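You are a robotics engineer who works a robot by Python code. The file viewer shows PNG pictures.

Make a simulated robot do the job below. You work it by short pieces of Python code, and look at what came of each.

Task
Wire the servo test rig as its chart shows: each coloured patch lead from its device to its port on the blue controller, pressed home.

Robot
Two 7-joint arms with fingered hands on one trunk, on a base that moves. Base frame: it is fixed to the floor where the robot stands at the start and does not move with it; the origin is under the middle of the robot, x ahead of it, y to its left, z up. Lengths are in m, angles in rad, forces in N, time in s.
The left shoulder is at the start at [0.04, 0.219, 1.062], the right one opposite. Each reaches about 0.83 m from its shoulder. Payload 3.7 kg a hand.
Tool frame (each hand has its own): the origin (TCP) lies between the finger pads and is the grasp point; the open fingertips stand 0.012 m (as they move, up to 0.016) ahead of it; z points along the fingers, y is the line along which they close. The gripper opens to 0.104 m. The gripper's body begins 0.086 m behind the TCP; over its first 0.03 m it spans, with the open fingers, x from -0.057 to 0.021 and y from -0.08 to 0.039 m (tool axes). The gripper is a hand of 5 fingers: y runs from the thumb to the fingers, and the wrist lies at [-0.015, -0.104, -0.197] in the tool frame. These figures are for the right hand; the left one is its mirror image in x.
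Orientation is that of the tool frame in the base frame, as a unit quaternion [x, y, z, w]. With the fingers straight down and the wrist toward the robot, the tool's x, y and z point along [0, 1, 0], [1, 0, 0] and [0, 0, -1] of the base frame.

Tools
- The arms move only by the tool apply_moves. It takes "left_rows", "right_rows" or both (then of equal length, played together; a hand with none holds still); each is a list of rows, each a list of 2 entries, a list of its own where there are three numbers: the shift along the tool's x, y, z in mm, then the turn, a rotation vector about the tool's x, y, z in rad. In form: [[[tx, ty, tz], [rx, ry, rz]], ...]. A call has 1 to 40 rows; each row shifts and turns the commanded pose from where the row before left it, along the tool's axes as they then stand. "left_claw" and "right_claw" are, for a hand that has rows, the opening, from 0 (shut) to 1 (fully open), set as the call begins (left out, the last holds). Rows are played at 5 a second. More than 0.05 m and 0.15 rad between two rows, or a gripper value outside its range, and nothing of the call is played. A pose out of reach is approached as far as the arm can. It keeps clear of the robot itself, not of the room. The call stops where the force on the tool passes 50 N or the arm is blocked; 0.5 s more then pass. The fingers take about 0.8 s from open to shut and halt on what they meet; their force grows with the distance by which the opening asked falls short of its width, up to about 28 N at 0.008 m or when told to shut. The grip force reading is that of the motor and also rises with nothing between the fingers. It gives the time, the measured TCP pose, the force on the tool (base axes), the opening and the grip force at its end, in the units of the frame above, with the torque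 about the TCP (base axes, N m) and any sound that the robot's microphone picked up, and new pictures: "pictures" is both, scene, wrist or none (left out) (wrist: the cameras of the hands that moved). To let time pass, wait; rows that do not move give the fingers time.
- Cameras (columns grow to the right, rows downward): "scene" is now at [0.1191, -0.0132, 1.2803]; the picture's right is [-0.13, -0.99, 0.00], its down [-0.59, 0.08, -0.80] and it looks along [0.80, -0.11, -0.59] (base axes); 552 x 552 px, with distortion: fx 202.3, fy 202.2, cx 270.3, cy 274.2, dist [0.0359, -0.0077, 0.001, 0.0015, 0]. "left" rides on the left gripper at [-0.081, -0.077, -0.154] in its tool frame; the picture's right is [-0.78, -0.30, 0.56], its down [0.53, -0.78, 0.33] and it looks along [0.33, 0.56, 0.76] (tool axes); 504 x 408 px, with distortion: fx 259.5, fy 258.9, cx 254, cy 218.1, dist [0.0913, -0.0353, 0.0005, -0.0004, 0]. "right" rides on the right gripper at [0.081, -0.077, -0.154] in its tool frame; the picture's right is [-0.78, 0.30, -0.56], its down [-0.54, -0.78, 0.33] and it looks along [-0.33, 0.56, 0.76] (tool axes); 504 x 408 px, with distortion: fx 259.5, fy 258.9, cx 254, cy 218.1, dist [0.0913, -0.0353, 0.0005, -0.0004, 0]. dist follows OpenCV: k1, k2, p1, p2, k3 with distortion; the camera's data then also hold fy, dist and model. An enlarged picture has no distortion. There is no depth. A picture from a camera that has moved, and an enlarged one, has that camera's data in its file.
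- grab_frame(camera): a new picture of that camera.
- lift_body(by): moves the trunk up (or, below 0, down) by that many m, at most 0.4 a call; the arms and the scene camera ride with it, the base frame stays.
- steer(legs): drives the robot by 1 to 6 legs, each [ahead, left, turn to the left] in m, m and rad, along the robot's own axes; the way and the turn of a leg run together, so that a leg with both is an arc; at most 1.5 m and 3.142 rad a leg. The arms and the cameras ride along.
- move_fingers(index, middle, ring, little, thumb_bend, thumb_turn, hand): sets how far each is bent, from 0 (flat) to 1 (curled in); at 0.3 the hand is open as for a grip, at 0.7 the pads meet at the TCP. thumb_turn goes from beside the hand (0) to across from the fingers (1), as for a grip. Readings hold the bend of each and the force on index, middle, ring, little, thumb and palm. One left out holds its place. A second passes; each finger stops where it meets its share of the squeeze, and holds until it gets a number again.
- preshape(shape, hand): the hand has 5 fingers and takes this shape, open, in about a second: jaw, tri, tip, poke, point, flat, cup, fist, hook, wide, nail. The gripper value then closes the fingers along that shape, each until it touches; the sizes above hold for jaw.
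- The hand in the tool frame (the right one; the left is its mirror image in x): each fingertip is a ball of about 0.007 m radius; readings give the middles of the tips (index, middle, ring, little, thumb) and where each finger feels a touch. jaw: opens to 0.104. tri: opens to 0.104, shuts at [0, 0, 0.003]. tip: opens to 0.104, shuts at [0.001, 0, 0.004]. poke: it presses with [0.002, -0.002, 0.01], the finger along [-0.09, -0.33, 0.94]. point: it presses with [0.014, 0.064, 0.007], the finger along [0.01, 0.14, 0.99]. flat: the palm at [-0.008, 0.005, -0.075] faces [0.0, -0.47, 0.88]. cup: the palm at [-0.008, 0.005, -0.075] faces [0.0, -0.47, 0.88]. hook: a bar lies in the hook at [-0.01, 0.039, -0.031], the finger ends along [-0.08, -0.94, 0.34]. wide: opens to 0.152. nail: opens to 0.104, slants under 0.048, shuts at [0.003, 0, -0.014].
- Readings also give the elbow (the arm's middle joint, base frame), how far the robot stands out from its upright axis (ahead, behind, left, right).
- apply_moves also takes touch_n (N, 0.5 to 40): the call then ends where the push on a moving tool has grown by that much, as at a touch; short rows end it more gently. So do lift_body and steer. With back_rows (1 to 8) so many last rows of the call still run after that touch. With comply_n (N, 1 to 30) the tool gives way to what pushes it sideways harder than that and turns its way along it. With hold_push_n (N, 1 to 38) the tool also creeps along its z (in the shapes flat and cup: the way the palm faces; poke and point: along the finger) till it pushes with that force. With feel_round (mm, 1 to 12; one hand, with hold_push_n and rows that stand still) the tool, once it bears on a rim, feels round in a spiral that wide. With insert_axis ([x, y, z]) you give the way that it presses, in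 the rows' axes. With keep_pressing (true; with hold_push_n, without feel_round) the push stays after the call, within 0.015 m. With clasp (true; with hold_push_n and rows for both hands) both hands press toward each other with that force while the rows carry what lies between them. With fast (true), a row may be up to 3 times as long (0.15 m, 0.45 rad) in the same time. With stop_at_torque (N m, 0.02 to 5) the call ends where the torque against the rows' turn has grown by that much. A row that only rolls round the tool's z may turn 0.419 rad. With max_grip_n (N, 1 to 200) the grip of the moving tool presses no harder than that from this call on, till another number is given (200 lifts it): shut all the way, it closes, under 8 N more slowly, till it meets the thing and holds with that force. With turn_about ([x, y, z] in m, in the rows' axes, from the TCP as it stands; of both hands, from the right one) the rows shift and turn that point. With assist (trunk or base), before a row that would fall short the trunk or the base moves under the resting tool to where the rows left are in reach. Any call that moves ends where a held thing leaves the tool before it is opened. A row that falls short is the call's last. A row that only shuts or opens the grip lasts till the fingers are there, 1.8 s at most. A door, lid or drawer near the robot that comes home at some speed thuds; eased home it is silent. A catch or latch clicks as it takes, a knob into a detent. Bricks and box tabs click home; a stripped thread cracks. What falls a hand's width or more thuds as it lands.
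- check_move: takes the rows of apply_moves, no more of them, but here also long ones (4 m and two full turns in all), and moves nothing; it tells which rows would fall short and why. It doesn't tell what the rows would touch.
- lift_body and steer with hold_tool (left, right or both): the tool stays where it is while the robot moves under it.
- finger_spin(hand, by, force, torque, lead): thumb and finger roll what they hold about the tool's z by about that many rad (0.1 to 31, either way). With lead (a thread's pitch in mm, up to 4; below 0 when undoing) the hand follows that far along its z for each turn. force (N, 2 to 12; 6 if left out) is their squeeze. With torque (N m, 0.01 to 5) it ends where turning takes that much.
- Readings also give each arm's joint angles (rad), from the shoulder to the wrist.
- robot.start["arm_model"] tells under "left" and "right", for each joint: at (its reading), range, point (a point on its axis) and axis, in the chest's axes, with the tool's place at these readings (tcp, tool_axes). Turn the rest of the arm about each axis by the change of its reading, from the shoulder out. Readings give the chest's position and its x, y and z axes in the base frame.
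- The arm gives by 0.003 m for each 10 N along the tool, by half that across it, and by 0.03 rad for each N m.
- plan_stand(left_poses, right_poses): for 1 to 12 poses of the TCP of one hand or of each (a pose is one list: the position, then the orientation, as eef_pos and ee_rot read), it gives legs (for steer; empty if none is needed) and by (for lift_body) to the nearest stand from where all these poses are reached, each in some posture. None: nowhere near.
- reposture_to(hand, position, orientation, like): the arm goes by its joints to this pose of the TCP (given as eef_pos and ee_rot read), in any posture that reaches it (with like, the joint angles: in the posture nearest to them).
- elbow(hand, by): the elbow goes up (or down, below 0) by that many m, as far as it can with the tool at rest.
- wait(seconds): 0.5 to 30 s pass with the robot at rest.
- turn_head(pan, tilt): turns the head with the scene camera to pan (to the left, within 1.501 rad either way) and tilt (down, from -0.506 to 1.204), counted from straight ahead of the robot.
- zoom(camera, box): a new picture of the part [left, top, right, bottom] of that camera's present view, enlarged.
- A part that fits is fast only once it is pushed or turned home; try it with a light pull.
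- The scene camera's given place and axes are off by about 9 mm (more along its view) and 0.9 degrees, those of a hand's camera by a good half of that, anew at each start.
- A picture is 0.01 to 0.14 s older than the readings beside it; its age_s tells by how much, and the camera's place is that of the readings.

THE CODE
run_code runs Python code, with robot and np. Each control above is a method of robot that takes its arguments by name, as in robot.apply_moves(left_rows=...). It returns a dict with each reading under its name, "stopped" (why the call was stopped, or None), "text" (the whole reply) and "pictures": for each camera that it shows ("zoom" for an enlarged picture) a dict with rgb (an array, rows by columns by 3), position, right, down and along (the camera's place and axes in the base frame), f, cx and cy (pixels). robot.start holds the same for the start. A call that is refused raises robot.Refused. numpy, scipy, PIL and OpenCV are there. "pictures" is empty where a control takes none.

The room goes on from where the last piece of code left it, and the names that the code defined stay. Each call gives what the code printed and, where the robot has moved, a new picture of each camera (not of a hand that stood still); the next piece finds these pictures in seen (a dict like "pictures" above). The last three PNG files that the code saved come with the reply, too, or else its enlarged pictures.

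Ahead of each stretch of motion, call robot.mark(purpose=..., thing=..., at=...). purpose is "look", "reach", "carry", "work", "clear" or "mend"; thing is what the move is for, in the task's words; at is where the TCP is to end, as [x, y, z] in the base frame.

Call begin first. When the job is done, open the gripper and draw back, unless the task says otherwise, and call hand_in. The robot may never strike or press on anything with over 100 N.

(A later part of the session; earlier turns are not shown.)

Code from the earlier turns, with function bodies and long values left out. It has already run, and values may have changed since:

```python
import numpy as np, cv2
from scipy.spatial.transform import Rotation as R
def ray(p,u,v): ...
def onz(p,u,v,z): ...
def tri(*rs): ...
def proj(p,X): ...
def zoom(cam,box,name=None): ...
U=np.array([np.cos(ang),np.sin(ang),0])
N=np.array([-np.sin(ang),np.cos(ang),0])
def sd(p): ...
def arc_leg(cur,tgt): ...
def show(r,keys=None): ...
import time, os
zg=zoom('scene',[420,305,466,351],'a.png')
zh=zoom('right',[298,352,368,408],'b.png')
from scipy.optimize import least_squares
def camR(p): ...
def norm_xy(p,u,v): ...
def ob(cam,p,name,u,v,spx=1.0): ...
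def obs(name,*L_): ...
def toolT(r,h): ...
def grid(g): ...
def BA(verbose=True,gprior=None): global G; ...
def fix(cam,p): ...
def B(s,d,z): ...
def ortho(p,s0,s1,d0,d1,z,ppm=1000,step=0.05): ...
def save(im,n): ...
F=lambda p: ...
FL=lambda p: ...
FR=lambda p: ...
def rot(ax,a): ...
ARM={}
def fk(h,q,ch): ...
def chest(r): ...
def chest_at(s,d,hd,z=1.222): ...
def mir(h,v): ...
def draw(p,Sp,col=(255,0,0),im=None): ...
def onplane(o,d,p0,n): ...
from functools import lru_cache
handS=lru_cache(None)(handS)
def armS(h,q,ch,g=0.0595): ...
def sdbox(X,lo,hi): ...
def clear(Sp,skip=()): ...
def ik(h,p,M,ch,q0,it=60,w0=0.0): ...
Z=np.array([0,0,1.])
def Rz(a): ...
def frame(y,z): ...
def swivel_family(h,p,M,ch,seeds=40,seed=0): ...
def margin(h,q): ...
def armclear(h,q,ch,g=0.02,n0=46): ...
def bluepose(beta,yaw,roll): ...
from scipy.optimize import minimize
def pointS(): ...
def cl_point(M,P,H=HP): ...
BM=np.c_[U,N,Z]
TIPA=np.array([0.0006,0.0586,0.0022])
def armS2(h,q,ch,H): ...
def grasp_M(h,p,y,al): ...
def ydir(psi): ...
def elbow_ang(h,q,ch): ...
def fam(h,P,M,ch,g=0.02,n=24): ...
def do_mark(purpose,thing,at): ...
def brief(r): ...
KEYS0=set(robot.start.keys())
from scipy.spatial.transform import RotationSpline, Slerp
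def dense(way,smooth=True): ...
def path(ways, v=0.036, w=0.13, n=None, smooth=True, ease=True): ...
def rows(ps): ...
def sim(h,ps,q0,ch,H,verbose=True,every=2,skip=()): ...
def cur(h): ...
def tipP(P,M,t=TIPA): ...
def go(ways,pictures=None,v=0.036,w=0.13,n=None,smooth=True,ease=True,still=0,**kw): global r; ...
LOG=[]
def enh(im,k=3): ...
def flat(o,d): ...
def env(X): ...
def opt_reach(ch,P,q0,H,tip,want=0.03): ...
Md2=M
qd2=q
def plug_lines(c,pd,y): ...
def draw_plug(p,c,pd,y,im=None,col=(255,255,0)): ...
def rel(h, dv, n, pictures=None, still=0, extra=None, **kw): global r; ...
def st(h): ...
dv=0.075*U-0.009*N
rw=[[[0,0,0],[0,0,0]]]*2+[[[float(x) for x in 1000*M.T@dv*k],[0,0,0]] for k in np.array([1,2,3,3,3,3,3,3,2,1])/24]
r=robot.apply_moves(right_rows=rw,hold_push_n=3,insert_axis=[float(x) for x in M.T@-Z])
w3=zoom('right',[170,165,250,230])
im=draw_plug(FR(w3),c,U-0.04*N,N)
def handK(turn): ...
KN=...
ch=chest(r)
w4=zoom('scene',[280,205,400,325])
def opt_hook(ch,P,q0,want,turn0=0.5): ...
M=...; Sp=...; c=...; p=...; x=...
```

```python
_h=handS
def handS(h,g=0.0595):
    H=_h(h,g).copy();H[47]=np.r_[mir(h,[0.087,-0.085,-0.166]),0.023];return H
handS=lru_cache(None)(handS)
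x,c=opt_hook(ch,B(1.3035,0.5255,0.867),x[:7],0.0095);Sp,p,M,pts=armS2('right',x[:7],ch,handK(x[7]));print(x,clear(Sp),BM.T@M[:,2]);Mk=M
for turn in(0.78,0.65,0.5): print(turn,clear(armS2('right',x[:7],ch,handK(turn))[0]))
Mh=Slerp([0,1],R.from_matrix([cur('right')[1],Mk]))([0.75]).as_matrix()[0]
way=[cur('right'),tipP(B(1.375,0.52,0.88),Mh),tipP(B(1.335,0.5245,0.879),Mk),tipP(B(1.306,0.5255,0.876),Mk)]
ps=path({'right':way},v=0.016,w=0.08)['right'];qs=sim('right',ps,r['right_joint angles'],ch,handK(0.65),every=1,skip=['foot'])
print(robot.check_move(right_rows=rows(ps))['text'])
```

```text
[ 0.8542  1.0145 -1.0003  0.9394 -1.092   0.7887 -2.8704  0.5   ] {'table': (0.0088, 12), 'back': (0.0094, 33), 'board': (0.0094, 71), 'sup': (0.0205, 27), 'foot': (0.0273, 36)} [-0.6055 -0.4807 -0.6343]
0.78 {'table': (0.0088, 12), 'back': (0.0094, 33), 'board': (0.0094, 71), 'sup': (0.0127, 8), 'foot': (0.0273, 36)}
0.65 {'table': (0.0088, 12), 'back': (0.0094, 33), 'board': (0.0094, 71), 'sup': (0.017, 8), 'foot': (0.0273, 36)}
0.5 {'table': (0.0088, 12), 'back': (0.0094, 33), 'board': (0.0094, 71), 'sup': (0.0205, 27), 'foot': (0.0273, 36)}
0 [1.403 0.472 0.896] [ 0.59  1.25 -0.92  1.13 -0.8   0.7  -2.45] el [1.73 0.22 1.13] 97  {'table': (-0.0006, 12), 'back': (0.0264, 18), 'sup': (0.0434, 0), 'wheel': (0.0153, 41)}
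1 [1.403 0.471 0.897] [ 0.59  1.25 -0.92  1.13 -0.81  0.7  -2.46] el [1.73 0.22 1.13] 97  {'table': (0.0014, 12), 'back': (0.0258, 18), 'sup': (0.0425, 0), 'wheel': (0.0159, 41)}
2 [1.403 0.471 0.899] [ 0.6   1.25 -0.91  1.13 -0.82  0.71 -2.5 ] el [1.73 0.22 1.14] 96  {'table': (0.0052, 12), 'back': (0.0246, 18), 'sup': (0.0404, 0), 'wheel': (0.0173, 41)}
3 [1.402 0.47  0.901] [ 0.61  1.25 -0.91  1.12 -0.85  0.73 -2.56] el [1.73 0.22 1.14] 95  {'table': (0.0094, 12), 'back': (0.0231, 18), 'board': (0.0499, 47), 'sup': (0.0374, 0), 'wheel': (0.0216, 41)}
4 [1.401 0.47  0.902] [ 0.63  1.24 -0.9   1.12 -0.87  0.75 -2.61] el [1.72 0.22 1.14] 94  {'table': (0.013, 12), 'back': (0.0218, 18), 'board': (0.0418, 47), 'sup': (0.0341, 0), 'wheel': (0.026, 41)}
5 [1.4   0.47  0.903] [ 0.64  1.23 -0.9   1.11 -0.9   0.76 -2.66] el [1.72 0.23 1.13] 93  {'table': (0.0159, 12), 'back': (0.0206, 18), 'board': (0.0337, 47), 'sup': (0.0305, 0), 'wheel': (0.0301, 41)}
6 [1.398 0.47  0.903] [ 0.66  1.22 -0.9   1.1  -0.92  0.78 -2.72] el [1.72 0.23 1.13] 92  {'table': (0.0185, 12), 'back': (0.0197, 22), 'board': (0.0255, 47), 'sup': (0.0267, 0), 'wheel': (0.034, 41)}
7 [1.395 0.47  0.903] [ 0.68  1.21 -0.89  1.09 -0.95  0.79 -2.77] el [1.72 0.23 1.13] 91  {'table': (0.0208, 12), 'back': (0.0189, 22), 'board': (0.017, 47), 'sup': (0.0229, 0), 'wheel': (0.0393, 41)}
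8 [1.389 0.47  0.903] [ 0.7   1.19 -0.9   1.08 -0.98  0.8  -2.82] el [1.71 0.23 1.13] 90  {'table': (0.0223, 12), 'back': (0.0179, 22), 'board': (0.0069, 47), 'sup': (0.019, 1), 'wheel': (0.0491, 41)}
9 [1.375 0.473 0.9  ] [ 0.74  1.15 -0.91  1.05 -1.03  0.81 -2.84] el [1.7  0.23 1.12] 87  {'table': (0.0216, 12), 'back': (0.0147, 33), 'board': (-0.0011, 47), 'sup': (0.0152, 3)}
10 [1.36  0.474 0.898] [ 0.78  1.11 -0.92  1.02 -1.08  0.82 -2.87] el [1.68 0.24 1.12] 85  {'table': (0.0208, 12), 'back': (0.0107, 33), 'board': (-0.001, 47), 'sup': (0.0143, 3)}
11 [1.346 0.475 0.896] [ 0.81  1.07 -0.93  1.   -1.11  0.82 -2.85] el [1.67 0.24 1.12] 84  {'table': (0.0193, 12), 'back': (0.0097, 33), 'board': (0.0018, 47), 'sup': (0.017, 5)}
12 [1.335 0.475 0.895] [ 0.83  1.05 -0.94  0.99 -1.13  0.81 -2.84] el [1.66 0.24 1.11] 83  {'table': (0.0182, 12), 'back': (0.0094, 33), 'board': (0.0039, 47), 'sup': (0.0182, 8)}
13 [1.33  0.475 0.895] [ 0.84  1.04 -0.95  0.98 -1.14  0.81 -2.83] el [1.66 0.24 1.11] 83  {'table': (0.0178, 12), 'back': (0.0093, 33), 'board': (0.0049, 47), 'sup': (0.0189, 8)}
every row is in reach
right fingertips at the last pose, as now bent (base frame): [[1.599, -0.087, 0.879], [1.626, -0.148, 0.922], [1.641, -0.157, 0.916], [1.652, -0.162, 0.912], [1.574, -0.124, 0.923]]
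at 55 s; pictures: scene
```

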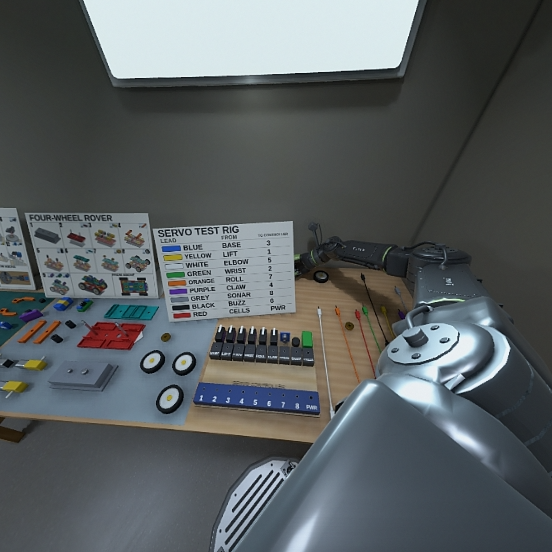

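```python
H78=handK(0.78)
def opt_hook(ch,P,q0,want):
    def cl(q):
        Sp,p,M,pts=armS2('right',q,ch,H78);o=[]
        for ds,dz in((0,0),(0,0.01),(0.025,0.01),(0.05,0.01),(0.075,0.0)):
            E=env(Sp[:,:3]+ds*U+dz*Z);E['table'][12:15]=1;E['foot'][12:15]=1
            o+=[E[k]-Sp[:,3] for k in('table','back','board','sup','wheel','foot')]
        return np.concatenate(o),p+M@TIPA,M
    def res(q):
        c,t_,M=cl(q);rg_=ARM['right']['rng']
        return np.r_[(t_-P)*200,np.maximum(0,want-c)*60,np.maximum(0,0.15-(q-rg_[:,0])),np.maximum(0,0.15-(rg_[:,1]-q)),0.003*(elbow_ang('right',q,ch)-86),0.5*(1+M[2,2])]
    s_=least_squares(res,q0,max_nfev=80);return s_.x,s_.cost
q,c=opt_hook(ch,B(1.3035,0.5255,0.867),x[:7],0.0095);Sp,p,Mk,pts=armS2('right',q,ch,H78);print(q,clear(Sp),BM.T@Mk[:,2],Mk.T@-Z)
Mh=Slerp([0,1],R.from_matrix([cur('right')[1],Mk]))([0.6]).as_matrix()[0]
way=[cur('right'),tipP(B(1.375,0.52,0.876),Mh),tipP(B(1.335,0.5245,0.877),Mk),tipP(B(1.306,0.5255,0.876),Mk)]
ps=path({'right':way},v=0.016,w=0.08)['right'];qs=sim('right',ps,r['right_joint angles'],ch,H78,every=1,skip=['foot','table','wheel'])
```

```text
[ 0.9481  1.0103 -1.1408  0.8862 -0.9943  0.8203 -2.8403] {'table': (0.0088, 12), 'back': (0.0095, 33), 'board': (0.013, 71), 'sup': (0.0178, 8), 'foot': (0.028, 54)} [-0.6156 -0.5124 -0.5988] [-0.7086  0.3733  0.5988]
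0 [1.403 0.472 0.896] [ 0.59  1.25 -0.92  1.13 -0.8   0.7  -2.45] el [1.73 0.22 1.13] 97  {'back': (0.0264, 18), 'sup': (0.0337, 0)}
1 [1.403 0.471 0.897] [ 0.6   1.25 -0.92  1.13 -0.81  0.71 -2.46] el [1.73 0.22 1.13] 97  {'back': (0.0255, 18), 'sup': (0.0331, 0)}
2 [1.402 0.471 0.9  ] [ 0.61  1.25 -0.91  1.12 -0.83  0.73 -2.5 ] el [1.73 0.22 1.13] 96  {'back': (0.0238, 18), 'sup': (0.0311, 0)}
3 [1.4   0.471 0.902] [ 0.64  1.24 -0.91  1.11 -0.86  0.76 -2.55] el [1.72 0.23 1.13] 94  {'back': (0.0218, 22), 'board': (0.0485, 47), 'sup': (0.0276, 0)}
4 [1.396 0.471 0.904] [ 0.66  1.22 -0.91  1.09 -0.9   0.78 -2.6 ] el [1.72 0.23 1.13] 93  {'back': (0.0196, 22), 'board': (0.039, 47), 'sup': (0.0235, 0)}
5 [1.392 0.471 0.905] [ 0.69  1.2  -0.91  1.07 -0.93  0.81 -2.66] el [1.71 0.23 1.13] 91  {'back': (0.0178, 22), 'board': (0.0293, 47), 'sup': (0.0191, 0)}
6 [1.386 0.472 0.904] [ 0.72  1.18 -0.92  1.05 -0.97  0.83 -2.71] el [1.7  0.23 1.13] 89  {'back': (0.0159, 22), 'board': (0.0199, 47), 'sup': (0.0151, 0)}
7 [1.375 0.473 0.902] [ 0.76  1.14 -0.92  1.01 -1.02  0.86 -2.76] el [1.69 0.24 1.12] 87  {'back': (0.0133, 22), 'board': (0.0126, 47), 'sup': (0.0129, 2)}
8 [1.361 0.475 0.9  ] [ 0.81  1.09 -0.93  0.97 -1.07  0.88 -2.8 ] el [1.68 0.24 1.12] 85  {'back': (0.0112, 22), 'board': (0.011, 47), 'sup': (0.011, 3)}
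9 [1.345 0.476 0.899] [ 0.84  1.05 -0.95  0.95 -1.1   0.88 -2.8 ] el [1.66 0.24 1.12] 83  {'back': (0.0099, 33), 'board': (0.0129, 47), 'sup': (0.0149, 5)}
10 [1.334 0.476 0.899] [ 0.87  1.03 -0.96  0.94 -1.12  0.88 -2.78] el [1.66 0.25 1.12] 82  {'back': (0.0096, 33), 'board': (0.014, 71), 'sup': (0.0184, 6)}
11 [1.328 0.476 0.899] [ 0.87  1.02 -0.96  0.93 -1.13  0.87 -2.77] el [1.65 0.25 1.12] 82  {'back': (0.0095, 33), 'board': (0.0105, 71), 'sup': (0.0197, 8)}
at 55 s; pictures: none, as the robot has not moved
```

```python
do_mark('mend','blue lead',way[-1][0])
go({'right':way[1:]},v=0.016,w=0.08,touch_n=4);st('right')
p,M=cur('right');print(sd(p+M@r['right_fingertips'][0]))
w1=zoom('right',[220,160,320,241]);c=B(1.3228,0.5255,0.856);PL=0.023;PW=PH=0.011;PIN=0.013
im=draw_plug(FR(w1),c,U-0.03*N,N);im=draw(FR(w1),[np.r_[p+M@r['right_fingertips'][0],0.007]],im=im);save(np.hstack([w1['rgb'],im]),'a.png')
```

```text
right off by [-0.0029 -0.0007  0.0027] 0.01
t 59.2 right pinch [1.3236 0.474  0.8997] F [-0.7186 -0.0605 -0.1   ] ff [0.0, 0.0, 0.0, 0.0, 0.0, 0.0] open 0.048 grip 0.1 stop None {}
[1.3029 0.5248 0.879 ]
at 59 s; pictures: scene, right, a.png
```

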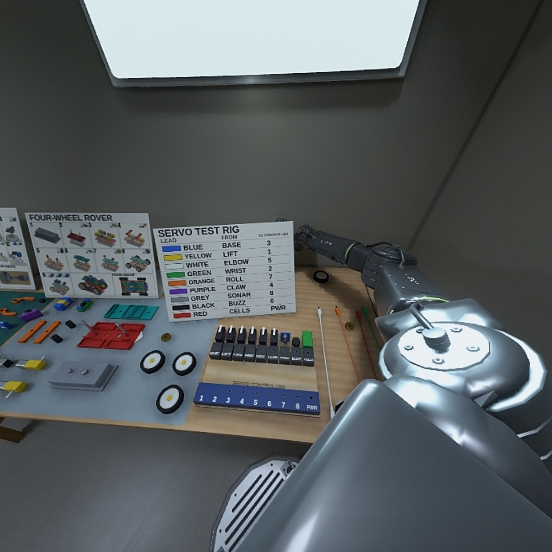

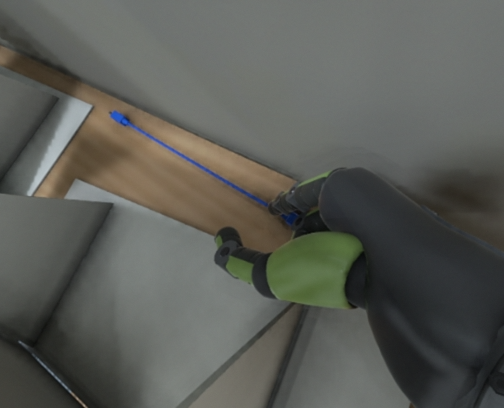

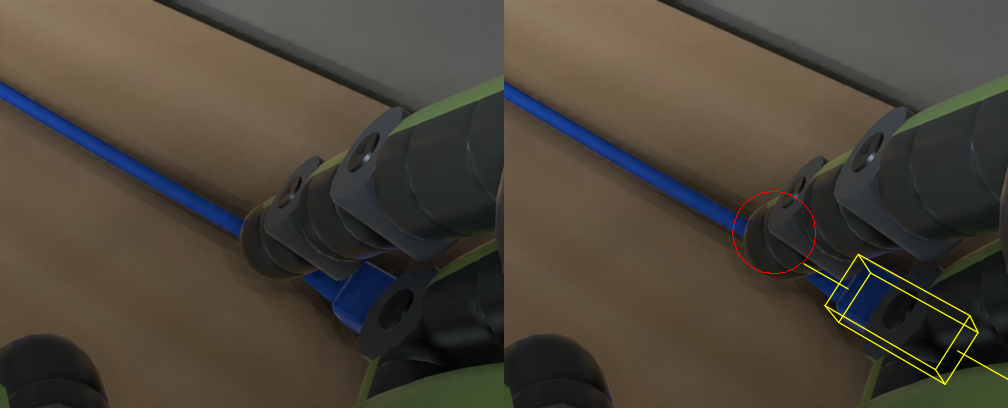

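```python
rel('right',-0.009*Z,9,extra=[0.001*N-0.003*Z,-0.003*Z,-0.002*Z],touch_n=1.5);st('right')
p,M=cur('right');print(sd(p+M@r['right_fingertips'][0]))
if r.get('right_touch') and r['right_touch'][0]: print('touch',sd(p+M@r['right_touch'][0]))
w1=zoom('right',[220,160,320,241],'a.png')
```

```text
t 62.4 right pinch [1.325  0.4752 0.8842] F [-1.1401 -0.0124  1.2   ] ff [1.2, 0.0, 0.1, 0.1, 0.1, 0.0] open 0.048 grip 0.5 stop stopped in row 12 (right hand): the force on the tool changed by as much as was asked; the commanded pose now lies on the row's line, as far along as the tool got {'right_touch': [[-0.0057, 0.0603, 0.0042], None, None, None, None], 'stopped in row 12 (right hand)': "the force on the tool changed by as much as was asked; the commanded pose now lies on the row's line, as far along as the tool got"}
[1.3039 0.5259 0.8641]
touch [1.3069 0.5264 0.8573]
at 62 s; pictures: scene, right, a.png
```

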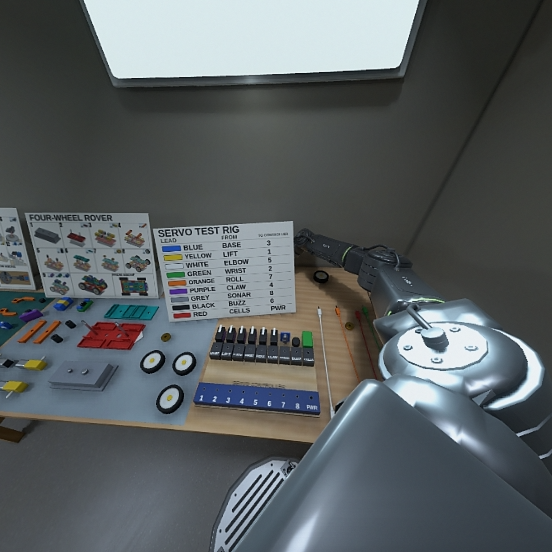

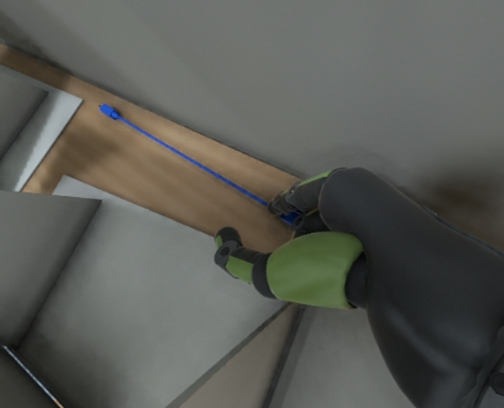

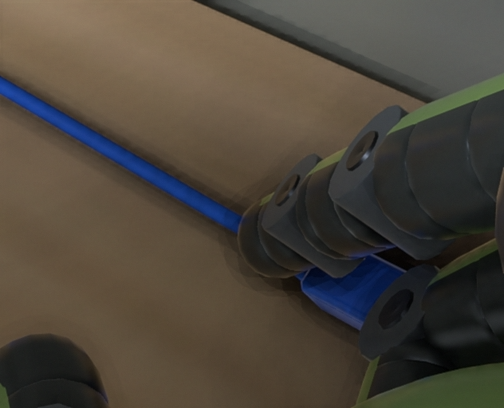

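```python
p,M=cur('right');dv=0.06*U-0.003*N
do_mark('work','blue lead',p+dv)
rw=[[[float(x) for x in 1000*M.T@dv*k],[0,0,0]] for k in np.array([1,2,3,3,3,3,3,3,2,1])/24]
r=robot.apply_moves(right_rows=rw,hold_push_n=1.5,insert_axis=[float(x) for x in M.T@-Z]);st('right')
p,M=cur('right');print(sd(p+M@r['right_fingertips'][0]),r['right_fingertips'][0])
w1=zoom('right',[220,160,320,241],'a.png')
```

```text
t 64.9 right pinch [1.3843 0.4729 0.8836] F [-1.2024  0.0658  2.2   ] ff [2.7, 0.0, 0.0, 0.0, 0.1, 0.1] open 0.0476 grip 1.2 stop None {'right_touch': [[-0.0035, 0.0597, 0.0059], None, None, None, None]}
[1.363  0.5236 0.8636] [0.0013, 0.0585, 0.0023]
at 65 s; pictures: scene, right, a.png
```

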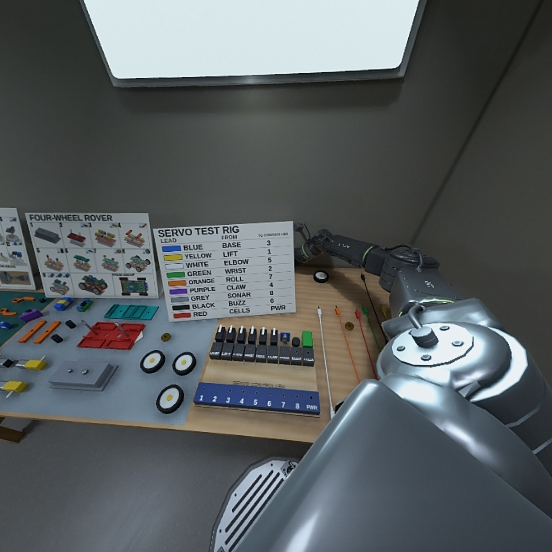

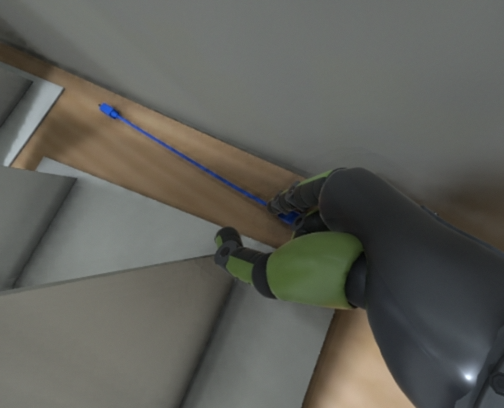

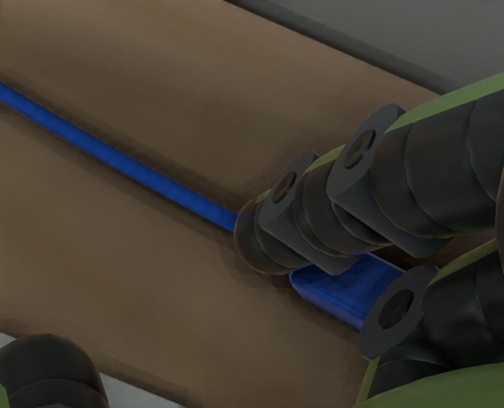

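```python
ch=chest(r);p,M=cur('right')
way=[cur('right'),tipP(B(1.42,0.516,0.8636),M),tipP(B(1.476,0.509,0.8636),M)]
ps=path({'right':way},v=0.012,w=0.08)['right'];qs=sim('right',ps,r['right_joint angles'],ch,H78,every=1,skip=['table'])
def tipH(h,g):
    return np.vstack([handS(h,g),np.c_[mir(h,KN[:,:3]),KN[:,3]]])
for s_ in(1.48,1.495):
 for beta in(20,30,38):
  for yaw in(-5,5):
    Mp=bluepose(beta,yaw,0);H=tipH('right',0.02);P=B(s_,0.507,0.858)
    q,e=ik('right',P-Mp@[0,0,0.003],Mp,ch,qs[-1]);print(s_,beta,yaw,np.round(q,2),round(e,4),clear(armS2('right',q,ch,H)[0]))
```

```text
0 [1.386 0.474 0.885] [ 0.72  1.11 -0.87  0.94 -1.01  0.88 -2.92] el [1.69 0.23 1.11] 86  {'back': (0.0114, 33), 'board': (0.016, 47), 'sup': (0.0082, 0), 'foot': (0.017, 54), 'wheel': (0.0421, 42)}
1 [1.39  0.474 0.885] [ 0.71  1.12 -0.86  0.95 -1.    0.89 -2.93] el [1.69 0.23 1.12] 86  {'back': (0.0119, 33), 'board': (0.0169, 47), 'sup': (0.009, 0), 'foot': (0.017, 54), 'wheel': (0.0422, 42)}
2 [1.398 0.473 0.886] [ 0.69  1.13 -0.86  0.96 -0.98  0.89 -2.94] el [1.7  0.23 1.12] 87  {'back': (0.0131, 33), 'board': (0.0198, 47), 'sup': (0.0133, 0), 'foot': (0.0174, 52), 'wheel': (0.0423, 42)}
3 [1.409 0.471 0.886] [ 0.66  1.16 -0.84  0.97 -0.95  0.89 -2.96] el [1.7  0.23 1.12] 89  {'back': (0.0146, 33), 'board': (0.0257, 47), 'sup': (0.022, 0), 'foot': (0.0157, 52), 'wheel': (0.0351, 41)}
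4 [1.42  0.47  0.886] [ 0.62  1.18 -0.82  0.98 -0.94  0.89 -2.98] el [1.71 0.23 1.12] 89  {'back': (0.0162, 33), 'board': (0.0332, 47), 'sup': (0.0319, 0), 'foot': (0.0178, 12), 'wheel': (0.0253, 41)}
5 [1.431 0.468 0.886] [ 0.55  1.18 -0.72  0.99 -0.96  0.92 -2.98] el [1.72 0.22 1.12] 88 ERR 0.002 {'back': (0.0178, 33), 'board': (0.0419, 47), 'sup': (0.0423, 0), 'foot': (0.015, 12), 'wheel': (0.0253, 41)}
6 [1.442 0.467 0.886] [ 0.47  1.18 -0.6   0.99 -1.    0.95 -2.98] el [1.72 0.22 1.11] 86 ERR 0.002 {'back': (0.0193, 33), 'foot': (0.0123, 12), 'wheel': (0.0219, 37)}
7 [1.453 0.465 0.886] [ 0.39  1.17 -0.48  1.   -1.05  0.98 -2.98] el [1.73 0.21 1.11] 83 ERR 0.002 {'back': (0.0207, 33), 'foot': (0.0097, 12), 'wheel': (0.0147, 36)}
8 [1.464 0.464 0.886] [ 0.31  1.16 -0.35  1.   -1.1   1.02 -2.98] el [1.73 0.2  1.1 ] 80 ERR 0.002 {'back': (0.0221, 33), 'foot': (0.0073, 12), 'wheel': (0.0067, 36)}
9 [1.475 0.463 0.886] [ 0.25  1.13 -0.23  1.   -1.16  1.06 -2.98] el [1.74 0.2  1.09] 76 ERR 0.003 {'back': (0.0236, 33), 'foot': (0.0105, 12), 'wheel': (-0.0001, 35)}
10 [1.487 0.461 0.886] [ 0.2   1.1  -0.1   1.   -1.23  1.11 -2.98] el [1.74 0.19 1.09] 72 ERR 0.003 {'back': (0.025, 22), 'foot': (0.0186, 12), 'wheel': (-0.005, 54)}
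11 [1.495 0.46  0.886] [ 0.17  1.07 -0.    0.99 -1.29  1.16 -2.98] el [1.74 0.19 1.08] 67 ERR 0.004 {'back': (0.026, 22), 'foot': (0.0258, 12), 'wheel': (-0.0058, 54)}
12 [1.499 0.46  0.886] [ 0.16  1.05  0.06  0.99 -1.34  1.19 -2.98] el [1.74 0.19 1.07] 64 ERR 0.004 {'back': (0.0264, 22), 'foot': (0.0294, 12), 'wheel': (-0.0057, 54)}
1.48 20 -5 [ 0.09  1.13 -0.19  1.49 -2.43  0.83 -1.94] 0.0 {'table': (0.001, 12), 'back': (0.014, 18), 'board': (-0.026, 47), 'foot': (0.0279, 0), 'wheel': (0.0136, 54)}
1.48 20 5 [ 0.09  1.15 -0.19  1.42 -2.21  0.73 -2.25] 0.0 {'table': (0.001, 12), 'back': (0.0122, 18), 'board': (-0.0123, 47), 'foot': (0.0313, 0), 'wheel': (0.0149, 31)}
1.48 30 -5 [-0.06  1.1  -0.06  1.47 -2.32  0.64 -1.98] 0.0 {'table': (0.001, 12), 'back': (0.0146, 18), 'board': (0.006, 47), 'foot': (0.0279, 0), 'wheel': (0.0044, 54)}
1.48 30 5 [-0.02  1.12 -0.07  1.37 -1.98  0.59 -2.42] 0.0 {'table': (0.001, 12), 'back': (0.0116, 18), 'board': (0.0209, 47), 'foot': (0.0313, 0), 'wheel': (0.0076, 36)}
1.48 38 -5 [-0.14  1.07  0.02  1.43 -2.18  0.5  -2.07] 0.0 {'table': (0.001, 12), 'back': (0.015, 18), 'board': (0.0319, 47), 'foot': (0.0279, 0), 'wheel': (-0.0018, 35)}
1.48 38 5 [-0.07  1.04  0.04  1.31 -1.75  0.56 -2.65] 0.0 {'table': (0.001, 12), 'back': (0.0111, 33), 'board': (0.0471, 47), 'foot': (0.0313, 0), 'wheel': (-0.0018, 36)}
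1.495 20 -5 [ 0.02  1.16 -0.15  1.49 -2.4   0.79 -1.94] 0.0 {'table': (0.001, 12), 'back': (0.014, 18), 'board': (-0.0116, 47), 'foot': (0.0427, 0), 'wheel': (0.0136, 54)}
1.495 20 5 [ 0.02  1.17 -0.15  1.42 -2.16  0.7  -2.28] 0.0 {'table': (0.001, 12), 'back': (0.0122, 18), 'board': (0.0027, 47), 'foot': (0.0461, 0), 'wheel': (0.0136, 54)}
1.495 30 -5 [-0.12  1.13 -0.02  1.47 -2.27  0.61 -2.  ] 0.0 {'table': (0.001, 12), 'back': (0.0146, 18), 'board': (0.021, 47), 'foot': (0.0427, 0), 'wheel': (0.0019, 54)}
1.495 30 5 [-0.08  1.13 -0.02  1.36 -1.92  0.58 -2.47] 0.0 {'table': (0.001, 12), 'back': (0.0116, 18), 'board': (0.0358, 47), 'foot': (0.0461, 0), 'wheel': (0.0071, 31)}
1.495 38 -5 [-0.2   1.09  0.06  1.43 -2.11  0.48 -2.12] 0.0 {'table': (0.001, 12), 'back': (0.015, 18), 'board': (0.0469, 47), 'foot': (0.0427, 0), 'wheel': (-0.0018, 35)}
1.495 38 5 [-0.11  1.04  0.09  1.3  -1.7   0.56 -2.71] 0.0 {'table': (0.001, 12), 'back': (0.0111, 33), 'foot': (0.0461, 0), 'wheel': (-0.0018, 36)}
at 65 s; pictures: none, as the robot has not moved
```

```python
p,M=cur('right')
for pitch in(0,8,14):
  for roll in(0,8,14):
    Me=rot(N,np.radians(-pitch))@rot((p+M@TIPA-(p+M@[-0.015,-0.104,-0.197]))/0.259,np.radians(roll))@M
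    way=[cur('right'),tipP(B(1.448,0.511,0.8636),Me)]
    ps=path({'right':way},v=0.012,w=0.08)['right'];qs=sim('right',ps,r['right_joint angles'],ch,H78,verbose=False)
    cs=[clear(armS2('right',q,ch,H78)[0],['table']) for q in qs]
    print(pitch,roll,np.round(qs[-1],2),BM.T@Me[:,2],{k:min(c.get(k,(1,0)) for c in cs) for k in('back','board','sup','foot','wheel')})
for beta in(30,35,40):
  for yaw in(-5,0,5):
    Mp=bluepose(beta,yaw,0);H=tipH('right',0.018);P=B(1.467,0.51,0.858)
    q,e=ik('right',P-Mp@[0,0,0.003],Mp,ch,qs[-1]);print(beta,yaw,np.round(q,2),round(e,4),clear(armS2('right',q,ch,H)[0]))
```

```text
0 0 [ 0.26  1.14 -0.27  1.01 -1.14  1.04 -2.98] [-0.6235 -0.5097 -0.5928] {'back': (0.0121, 33), 'board': (0.0155, 47), 'sup': (0.0085, 0), 'foot': (0.0074, 12), 'wheel': (0.0014, 35)}
0 8 [ 0.49  1.28 -0.79  1.01 -0.76  0.91 -2.97] [-0.6809 -0.5095 -0.5261] {'back': (0.0121, 33), 'board': (0.0155, 47), 'sup': (0.0085, 0), 'foot': (0.0072, 12), 'wheel': (0.0003, 35)}
0 14 [ 0.5   1.29 -0.8   1.01 -0.75  0.91 -2.88] [-0.7227 -0.5014 -0.4756] {'back': (0.0121, 33), 'board': (0.0155, 47), 'sup': (0.0085, 0), 'foot': (0.0072, 12), 'wheel': (-0.0001, 35)}
8 0 [ 0.62  1.31 -0.89  1.09 -0.99  0.89 -2.9 ] [-0.535  -0.5097 -0.6738] {'back': (0.0121, 33), 'board': (0.0155, 47), 'sup': (0.0085, 0), 'foot': (0.0073, 12), 'wheel': (0.0086, 54)}
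8 8 [ 0.63  1.31 -0.9   1.09 -0.98  0.9  -2.77] [-0.6011 -0.5095 -0.6157] {'back': (0.0121, 33), 'board': (0.0155, 47), 'sup': (0.0085, 0), 'foot': (0.0072, 12), 'wheel': (0.0074, 54)}
8 14 [ 0.63  1.31 -0.91  1.09 -0.96  0.9  -2.67] [-0.6495 -0.5014 -0.5716] {'back': (0.0121, 33), 'board': (0.0155, 47), 'sup': (0.0085, 0), 'foot': (0.0072, 12), 'wheel': (0.0076, 54)}
14 0 [ 0.72  1.31 -0.96  1.13 -1.16  0.93 -2.75] [-0.4616 -0.5097 -0.726 ] {'back': (0.0121, 33), 'board': (0.0147, 47), 'sup': (0.0085, 0), 'foot': (0.0073, 12), 'wheel': (0.0143, 54)}
14 8 [ 0.73  1.31 -0.97  1.13 -1.15  0.93 -2.62] [-0.5334 -0.5095 -0.6752] {'back': (0.0121, 33), 'board': (0.0155, 47), 'sup': (0.0085, 0), 'foot': (0.0072, 12), 'wheel': (0.0132, 54)}
14 14 [ 0.73  1.31 -0.98  1.13 -1.14  0.93 -2.52] [-0.5862 -0.5014 -0.6364] {'back': (0.0121, 33), 'board': (0.0155, 47), 'sup': (0.0085, 0), 'foot': (0.007, 12), 'wheel': (0.0134, 54)}
30 -5 [ 0.6   1.38 -1.09  1.45 -2.41  0.4  -1.43] 0.0 {'table': (0.001, 12), 'back': (0.0126, 18), 'board': (-0.0066, 47), 'foot': (0.016, 0), 'wheel': (0.0076, 36)}
30 0 [ 0.62  1.38 -1.11  1.41 -2.2   0.32 -1.7 ] 0.0 {'table': (0.001, 12), 'back': (0.011, 18), 'board': (0.0008, 47), 'foot': (0.0175, 0), 'wheel': (0.0076, 36)}
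30 5 [ 0.63  1.38 -1.12  1.35 -1.86  0.28 -2.1 ] 0.0 {'table': (0.001, 12), 'back': (0.0087, 33), 'board': (0.0083, 47), 'foot': (0.0191, 0), 'wheel': (0.0087, 36)}
35 -5 [ 0.5   1.39 -1.02  1.44 -2.47  0.29 -1.34] 0.0 {'table': (0.001, 12), 'back': (0.0128, 18), 'board': (0.0095, 47), 'foot': (0.016, 0), 'wheel': (0.0018, 36)}
35 0 [ 0.56  1.39 -1.09  1.38 -2.12  0.2  -1.73] 0.0 {'table': (0.001, 12), 'back': (0.0109, 18), 'board': (0.0172, 47), 'foot': (0.0176, 0), 'wheel': (0.0029, 36)}
35 5 [ 0.58  1.38 -1.1   1.32 -1.52  0.18 -2.39] 0.0 {'table': (0.001, 12), 'back': (0.0083, 33), 'board': (0.0248, 47), 'foot': (0.0191, 0), 'wheel': (0.0073, 36)}
40 -5 [ 0.29  1.36 -0.81  1.41 -2.5   0.2  -1.31] 0.0 {'table': (0.001, 12), 'back': (0.0131, 18), 'board': (0.0255, 47), 'foot': (0.016, 0), 'wheel': (-0.0021, 36)}
40 0 [ 0.54  1.39 -1.11  1.35 -1.92  0.08 -1.87] 0.0 {'table': (0.001, 12), 'back': (0.0109, 18), 'board': (0.0333, 47), 'foot': (0.0176, 0), 'wheel': (0.0016, 36)}
40 5 [ 0.4   1.35 -0.9   1.28 -1.01  0.17 -2.89] 0.0 {'table': (0.001, 12), 'back': (0.0079, 33), 'board': (0.041, 47), 'foot': (0.0191, 0), 'wheel': (0.0062, 36)}
at 65 s; pictures: none, as the robot has not moved
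```

```python
p,M=cur('right')
Me=rot(N,np.radians(-12))@rot((M@TIPA-M@[-0.015,-0.104,-0.197])/0.259,np.radians(5))@M
z0=(p+M@TIPA)[2]
wy=[tipP(B(1.45,0.511,z0),Me)]
do_mark('work','blue lead',wy[-1][0])
go({'right':wy},v=0.008,w=0.08,hold_push_n=1.5,insert_axis=[float(x) for x in M.T@-Z]);st('right')
p,M=cur('right');print(sd(p+M@r['right_fingertips'][0]),r['right_joint angles'])
w1=zoom('right',[220,160,320,241],'a.png');w2=zoom('scene',[285,245,345,305],'b.png')
```

```text
t 67.6 right pinch [1.4632 0.4601 0.8919] F [-0.6866  0.2206  1.    ] ff [0.4, 0.1, 0.1, 0.0, 0.0, 0.0] open 0.0479 grip 0.3 stop None {'right_touch': [[-0.0037, 0.0598, 0.0069], None, None, None, None]}
[1.4508 0.5096 0.8652] [0.689, 1.316, -0.939, 1.121, -1.105, 0.922, -2.714]
at 68 s; pictures: scene, right, a.png, b.png
```

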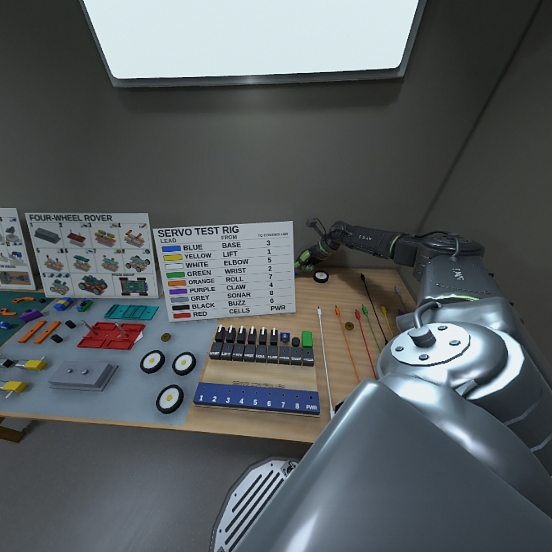

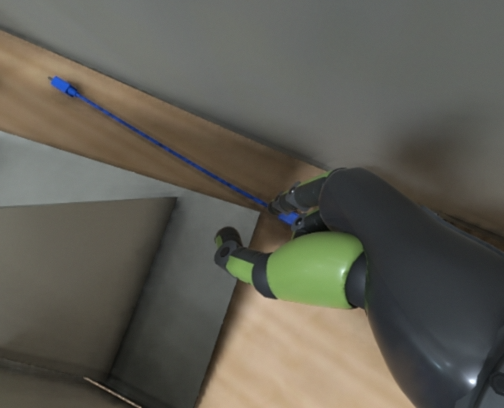

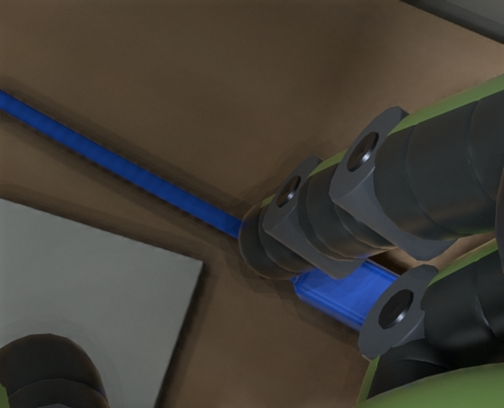

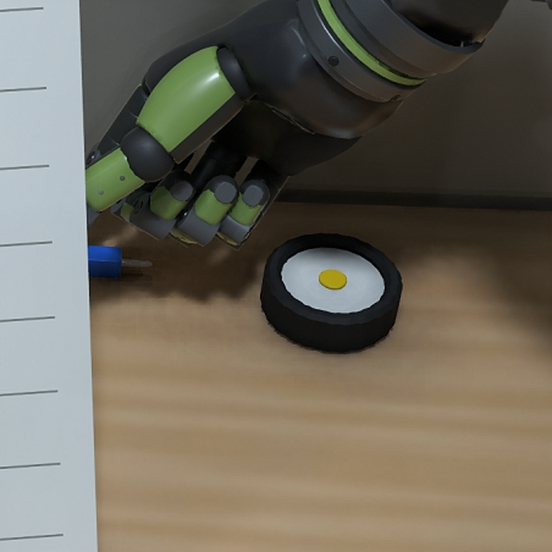

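```python
def pinch(P,M): return (P-M@[0,0,0.003],M)
p,M=cur('right');ch=chest(r)
Mp=bluepose(33,0,0)
w_a=(p+0.028*Z+0.012*U-0.002*N,M);w_b=pinch(B(1.487,0.505,0.895),Mp)
ps=path({'right':[cur('right'),w_a]},v=0.02)['right'];qs=sim('right',ps,r['right_joint angles'],ch,H78,skip=['table'])
ps=path({'right':[w_a,w_b]},v=0.02,w=0.1)['right'];qs=sim('right',ps,qs[-1],ch,tipH('right',0.025),every=1,skip=['table'])
```

```text
0 [1.465 0.462 0.894] [ 0.69  1.32 -0.94  1.12 -1.11  0.92 -2.71] el [1.73 0.22 1.15] 96  {'back': (0.0244, 22), 'board': (0.0347, 47), 'foot': (0.009, 12), 'wheel': (0.0117, 54)}
2 [1.471 0.461 0.908] [ 0.69  1.35 -0.93  1.15 -1.1   0.94 -2.7 ] el [1.74 0.22 1.16] 96  {'back': (0.0254, 22), 'board': (0.0384, 47), 'foot': (0.0222, 12), 'wheel': (0.0246, 52)}
4 [1.477 0.46  0.922] [ 0.7   1.38 -0.93  1.18 -1.09  0.96 -2.69] el [1.75 0.22 1.17] 96  {'back': (0.0264, 22), 'board': (0.0448, 47), 'foot': (0.0368, 12), 'wheel': (0.0376, 52)}
0 [1.477 0.46  0.922] [ 0.7   1.38 -0.93  1.18 -1.09  0.96 -2.69] el [1.75 0.22 1.17] 96  {'back': (0.0264, 22), 'board': (0.0448, 47), 'wheel': (0.0376, 52)}
1 [1.477 0.462 0.921] [ 0.69  1.4  -0.93  1.2  -1.1   0.91 -2.68] el [1.75 0.22 1.17] 97  {'back': (0.0255, 22), 'board': (0.0442, 47), 'wheel': (0.0375, 52)}
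2 [1.479 0.468 0.918] [ 0.66  1.43 -0.94  1.25 -1.12  0.81 -2.65] el [1.76 0.21 1.18] 99  {'back': (0.0237, 22), 'board': (0.0428, 47), 'wheel': (0.0371, 52)}
3 [1.481 0.475 0.914] [ 0.63  1.46 -0.96  1.31 -1.16  0.69 -2.61] el [1.76 0.21 1.19] 102  {'back': (0.0218, 22), 'board': (0.0416, 47), 'wheel': (0.0367, 52)}
4 [1.483 0.482 0.91 ] [ 0.61  1.48 -0.98  1.37 -1.24  0.56 -2.53] el [1.77 0.21 1.19] 105  {'back': (0.0203, 22), 'board': (0.0406, 47), 'wheel': (0.0361, 52)}
5 [1.485 0.49  0.906] [ 0.59  1.5  -1.01  1.42 -1.37  0.44 -2.41] el [1.77 0.21 1.19] 107  {'back': (0.0192, 22), 'board': (0.0394, 47), 'wheel': (0.0355, 52)}
6 [1.487 0.497 0.902] [ 0.58  1.51 -1.04  1.46 -1.59  0.34 -2.2 ] el [1.77 0.2  1.2 ] 109  {'back': (0.0171, 18), 'board': (0.0378, 47), 'wheel': (0.0347, 52)}
7 [1.488 0.502 0.899] [ 0.57  1.51 -1.06  1.48 -1.86  0.28 -1.95] el [1.77 0.2  1.2 ] 110  {'back': (0.0139, 18), 'board': (0.0362, 47), 'wheel': (0.034, 52)}
8 [1.489 0.505 0.898] [ 0.56  1.51 -1.06  1.49 -2.02  0.26 -1.8 ] el [1.77 0.2  1.2 ] 111  {'back': (0.0124, 18), 'board': (0.0353, 47), 'wheel': (0.0324, 3)}
at 68 s; pictures: none, as the robot has not moved
```

```python
do_mark('reach','blue lead',pinch(B(1.47,0.509,0.858),Mp)[0])
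go({'right':[w_a]},v=0.02)
r=robot.preshape(shape='tip',hand='right') if False else r
go({'right':[w_b]},v=0.02,w=0.1,right_claw=0.26);st('right');print(r['right_shape'],r['right_fingertips'],r['right_joint angles'])
w1=zoom('right',[190,210,320,315],'a.png');w2=zoom('scene',[285,240,345,300],'b.png')
```

```text
right off by [0.0005 0.0009 0.0021] 0.002
right off by [-0.001  -0.0001 -0.0025] 0.009
t 70.9 right pinch [1.486  0.5049 0.8925] F [0.0018 0.6403 0.2   ] ff [0.0, 0.1, 0.0, 0.1, 0.0, 0.0] open 0.0279 grip 0.1 stop None {}
tip [[0.0001, 0.0197, 0.0044], [-0.0088, -0.0021, -0.048], [-0.0246, -0.0064, -0.0549], [-0.0363, -0.0077, -0.0624], [-0.0003, -0.0211, 0.0034]] [0.55, 1.506, -1.047, 1.489, -2.005, 0.269, -1.81]
at 71 s; pictures: scene, right, a.png, b.png
```

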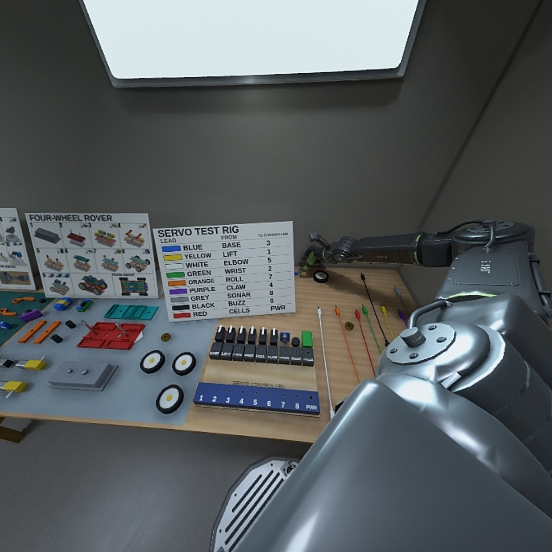

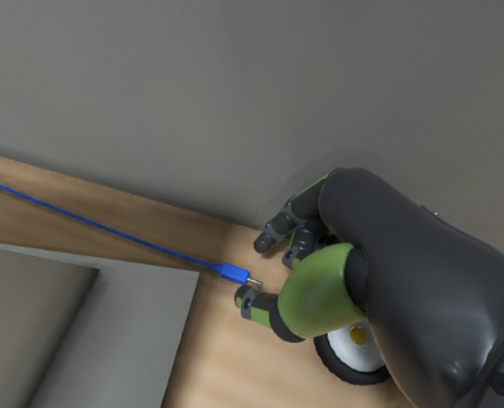

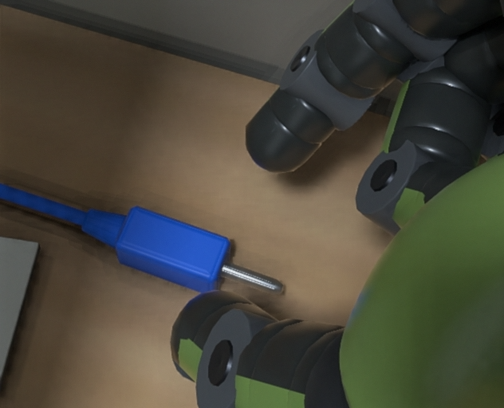

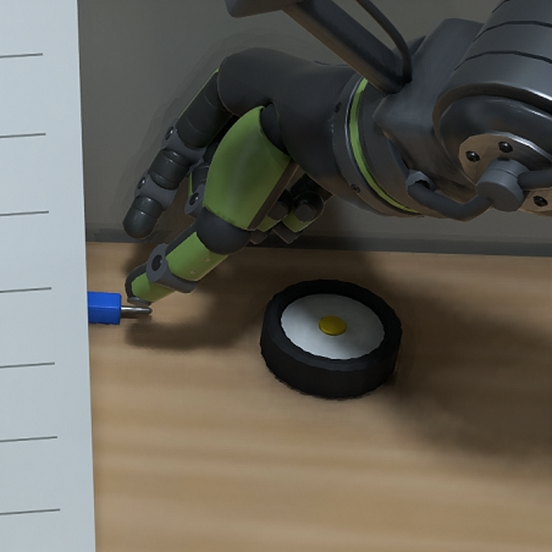

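```python
from scipy.ndimage import gaussian_filter, map_coordinates
from scipy.spatial import ConvexHull
PL,PW,PH,PIN,SR=0.023,0.011,0.011,0.0135,0.009
HUE=dict(blue=225,yellow=53,green=130,orange=26,purple=272,red=358)
def colp(rgb,col):
    hsv=cv2.cvtColor(cv2.GaussianBlur(rgb,(0,0),0.8).astype(np.float32)/255,cv2.COLOR_RGB2HSV);h_,s_,v_=hsv[...,0],hsv[...,1],hsv[...,2]
    sg=lambda x:1/(1+np.exp(-np.clip(x,-30,30)))
    if col in HUE:
        dh=np.abs((h_-HUE[col]+180)%360-180);wd={'orange':12,'yellow':11,'red':14}.get(col,26);s0={'orange':0.7,'yellow':0.66,'red':0.6}.get(col,0.42)
        return sg((wd-dh)/2.5)*sg((s_-s0)/0.035)*sg((v_-0.1)/0.02)
    if col=='white': return sg((0.16-s_)/0.025)*sg((v_-0.45)/0.03)
    if col=='black': return sg((0.2-v_)/0.02)
    if col=='grey': return sg((30-np.abs(h_-214))/4)*sg((s_-0.1)/0.02)*sg((0.45-s_)/0.03)*sg((v_-0.22)/0.02)
def pj(p,X):
    c=(X-p['position'])@np.stack([p['right'],p['down'],p['along']],1);return c[:,:2]/c[:,2:]*p['f']+[p['cx'],p['cy']]
def plug_hulls(c,Q,dims=None):
    L_,W_,H_=dims or (PL,PW,PH);b=0.0007   # Q columns: pin direction, y, e
    V=np.array([[i*(L_/2-b*(m!=0)),j*(W_/2-b*(m!=1)),k*(H_/2-b*(m!=2))] for i in(-1,1) for j in(-1,1) for k in(-1,1) for m in range(3)])
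    th=np.linspace(0,2*np.pi,12,endpoint=False);cs=np.c_[np.cos(th),np.sin(th)]
    Cn=np.vstack([np.c_[np.full(12,-L_/2),0.0038*cs],np.c_[np.full(12,-L_/2-SR),0.0024*cs]])
    Pn=np.vstack([np.c_[np.full(12,L_/2),0.0018*cs],np.c_[np.full(12,L_/2+PIN-0.0012),0.0018*cs],[[L_/2+PIN,0,0]]])
    return [X@Q.T+c for X in(V,Cn,Pn)]
def hull2(uv): return cv2.convexHull(uv.astype(np.float32),clockwise=False)[:,0].astype(float)
def samples(poly,step):
    a=poly;b=np.roll(poly,-1,0);l=np.linalg.norm(b-a,axis=1);cum=np.r_[0,np.cumsum(l)];n=48;t=(np.arange(n)+0.5)*cum[-1]/n
    i=np.clip(np.searchsorted(cum,t)-1,0,len(a)-1);d=(b-a)[i]/l[i,None];x=a[i]+d*(t-cum[i])[:,None];nn=np.c_[d[:,1],-d[:,0]]
    if ((x-poly.mean(0))*nn).sum()<0: nn=-nn
    return x,nn,cum[-1]/n
def inside(poly,x):
    a=poly;d=np.roll(poly,-1,0)-a;cr=d[None,:,0]*(x[:,None,1]-a[None,:,1])-d[None,:,1]*(x[:,None,0]-a[None,:,0])
    return (cr>0).all(1)|(cr<0).all(1)
def fit_plug(pics,col,pose,x0,steps,scales=(0.003,0.0012,0.0005),prior=None,starts=None):
    # pose(x)->(c,Q[,dims]); pics: corrected, undistorted pictures
    Cs=[colp(p['rgb'],col) for p in pics];x=np.array(x0,float);steps=np.array(steps,float)
    for n_,sc in enumerate(scales):
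        c=pose(x)[0];ppm=[p['f']/((c-p['position'])@p['along']) for p in pics]
        Gs=[gaussian_filter(C,max(0.6,sc*k*0.6)) for C,k in zip(Cs,ppm)]
        def f(u):
            xx=u*steps;Hs=plug_hulls(*pose(xx));t=0
            for p,Gm,k in zip(pics,Gs,ppm):
                A,Bc=hull2(pj(p,Hs[0])),hull2(pj(p,Hs[1]))
                for poly,oth,cone in((A,Bc,0),(Bc,A,1)):
                    s_,nn,wl=samples(poly,1);dl=max(1,sc*k*0.6);i_,o_=s_-nn*dl,s_+nn*dl
                    v=map_coordinates(Gm,i_.T[::-1],order=1,mode='nearest')-map_coordinates(Gm,o_.T[::-1],order=1,mode='nearest')
                    t+=(v*~inside(oth,s_)).sum()*wl/k
            return -t*1000+(prior(xx) if prior else 0)
        best=None
        for xs in ([x] if n_ or starts is None else starts):
            u0=np.array(xs)/steps;s_=minimize(f,u0,method='Nelder-Mead',options=dict(initial_simplex=u0+np.r_[np.zeros((1,len(x))),np.eye(len(x))*min(1,sc/0.002)],xatol=0.02,fatol=0.01,maxfev=90*len(x)))
            if best is None or s_.fun<best.fun: best=s_
        x=best.x*steps
    return x,-best.fun/len(pics)
def Qof(pd,y):
    pd=pd/np.linalg.norm(pd);y=y-pd*(pd@y);y=y/np.linalg.norm(y);return np.c_[pd,y,np.cross(pd,y)]
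def overlay(p,c,Q,dims=None,crop=0.045,size=300):
    k=p['f']/((c-p['position'])@p['along']);u=pj(p,c[None])[0];sc=size/(2*crop*k)
    A=np.array([[sc,0,size/2-sc*u[0]],[0,sc,size/2-sc*u[1]]]);im=cv2.warpAffine(np.ascontiguousarray(p['rgb']),A,(size,size),flags=cv2.INTER_CUBIC)
    for Hh in plug_hulls(c,Q,dims):
        poly=hull2(pj(p,Hh))@A[:,:2].T+A[:,2];cv2.polylines(im,[np.round(poly*16).astype(np.int32)],True,(0,255,255),1,cv2.LINE_AA,4)
    return im
def table_pose(x): return B(x[0],x[1],0.85+PH/2),Qof(ydir(x[2]),ydir(x[2]+90))
t=time.time();x,sc=fit_plug([FR(w1)],'blue',table_pose,[1.47,0.509,-3],[0.003,0.003,6]);print(x,sc,time.time()-t)
pose2=lambda x:(B(x[0],x[1],x[3]),Qof(ydir(x[2]),ydir(x[2]+90)),(x[4],x[5],x[6]))
x2,sc=fit_plug([FR(w1),F(w2)],'blue',pose2,list(x)+[0.8555,PL,PW,PH],[0.002,0.002,3,0.002,0.002,0.002,0.002],scales=(0.0008,0.0004));print(x2,sc)
ims=[overlay(FR(w1),*table_pose(x),crop=0.03),overlay(F(w2),*table_pose(x),crop=0.03)]
for col,s_,d_ in(('green',1.713,0.044),('yellow',1.752,0.052)):
    x3,sc=fit_plug([F(zg),FR(zh)],col,pose2,[s_,d_,-90,0.8555,PL,PW,PH],[0.003,0.003,3,0.002,0.001,0.001,0.001]);print(x3,sc);ims.append(overlay(F(zg),*pose2(x3),crop=0.03))
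save(np.hstack(ims),'a.png')
```

```text
[ 1.4678  0.5092 -2.3616] 35.225373280721016 0.33165764808654785
[ 1.468   0.5087 -1.9005  0.8571  0.0226  0.0103  0.0105] 38.29346407375741
[  1.7095   0.043  -87.3228   0.8568   0.0232   0.0105   0.0103] 55.051837912298666
[  1.7492   0.0496 -91.7001   0.8565   0.0235   0.0104   0.0106] 47.166422753466335
at 71 s; pictures: a.png
```

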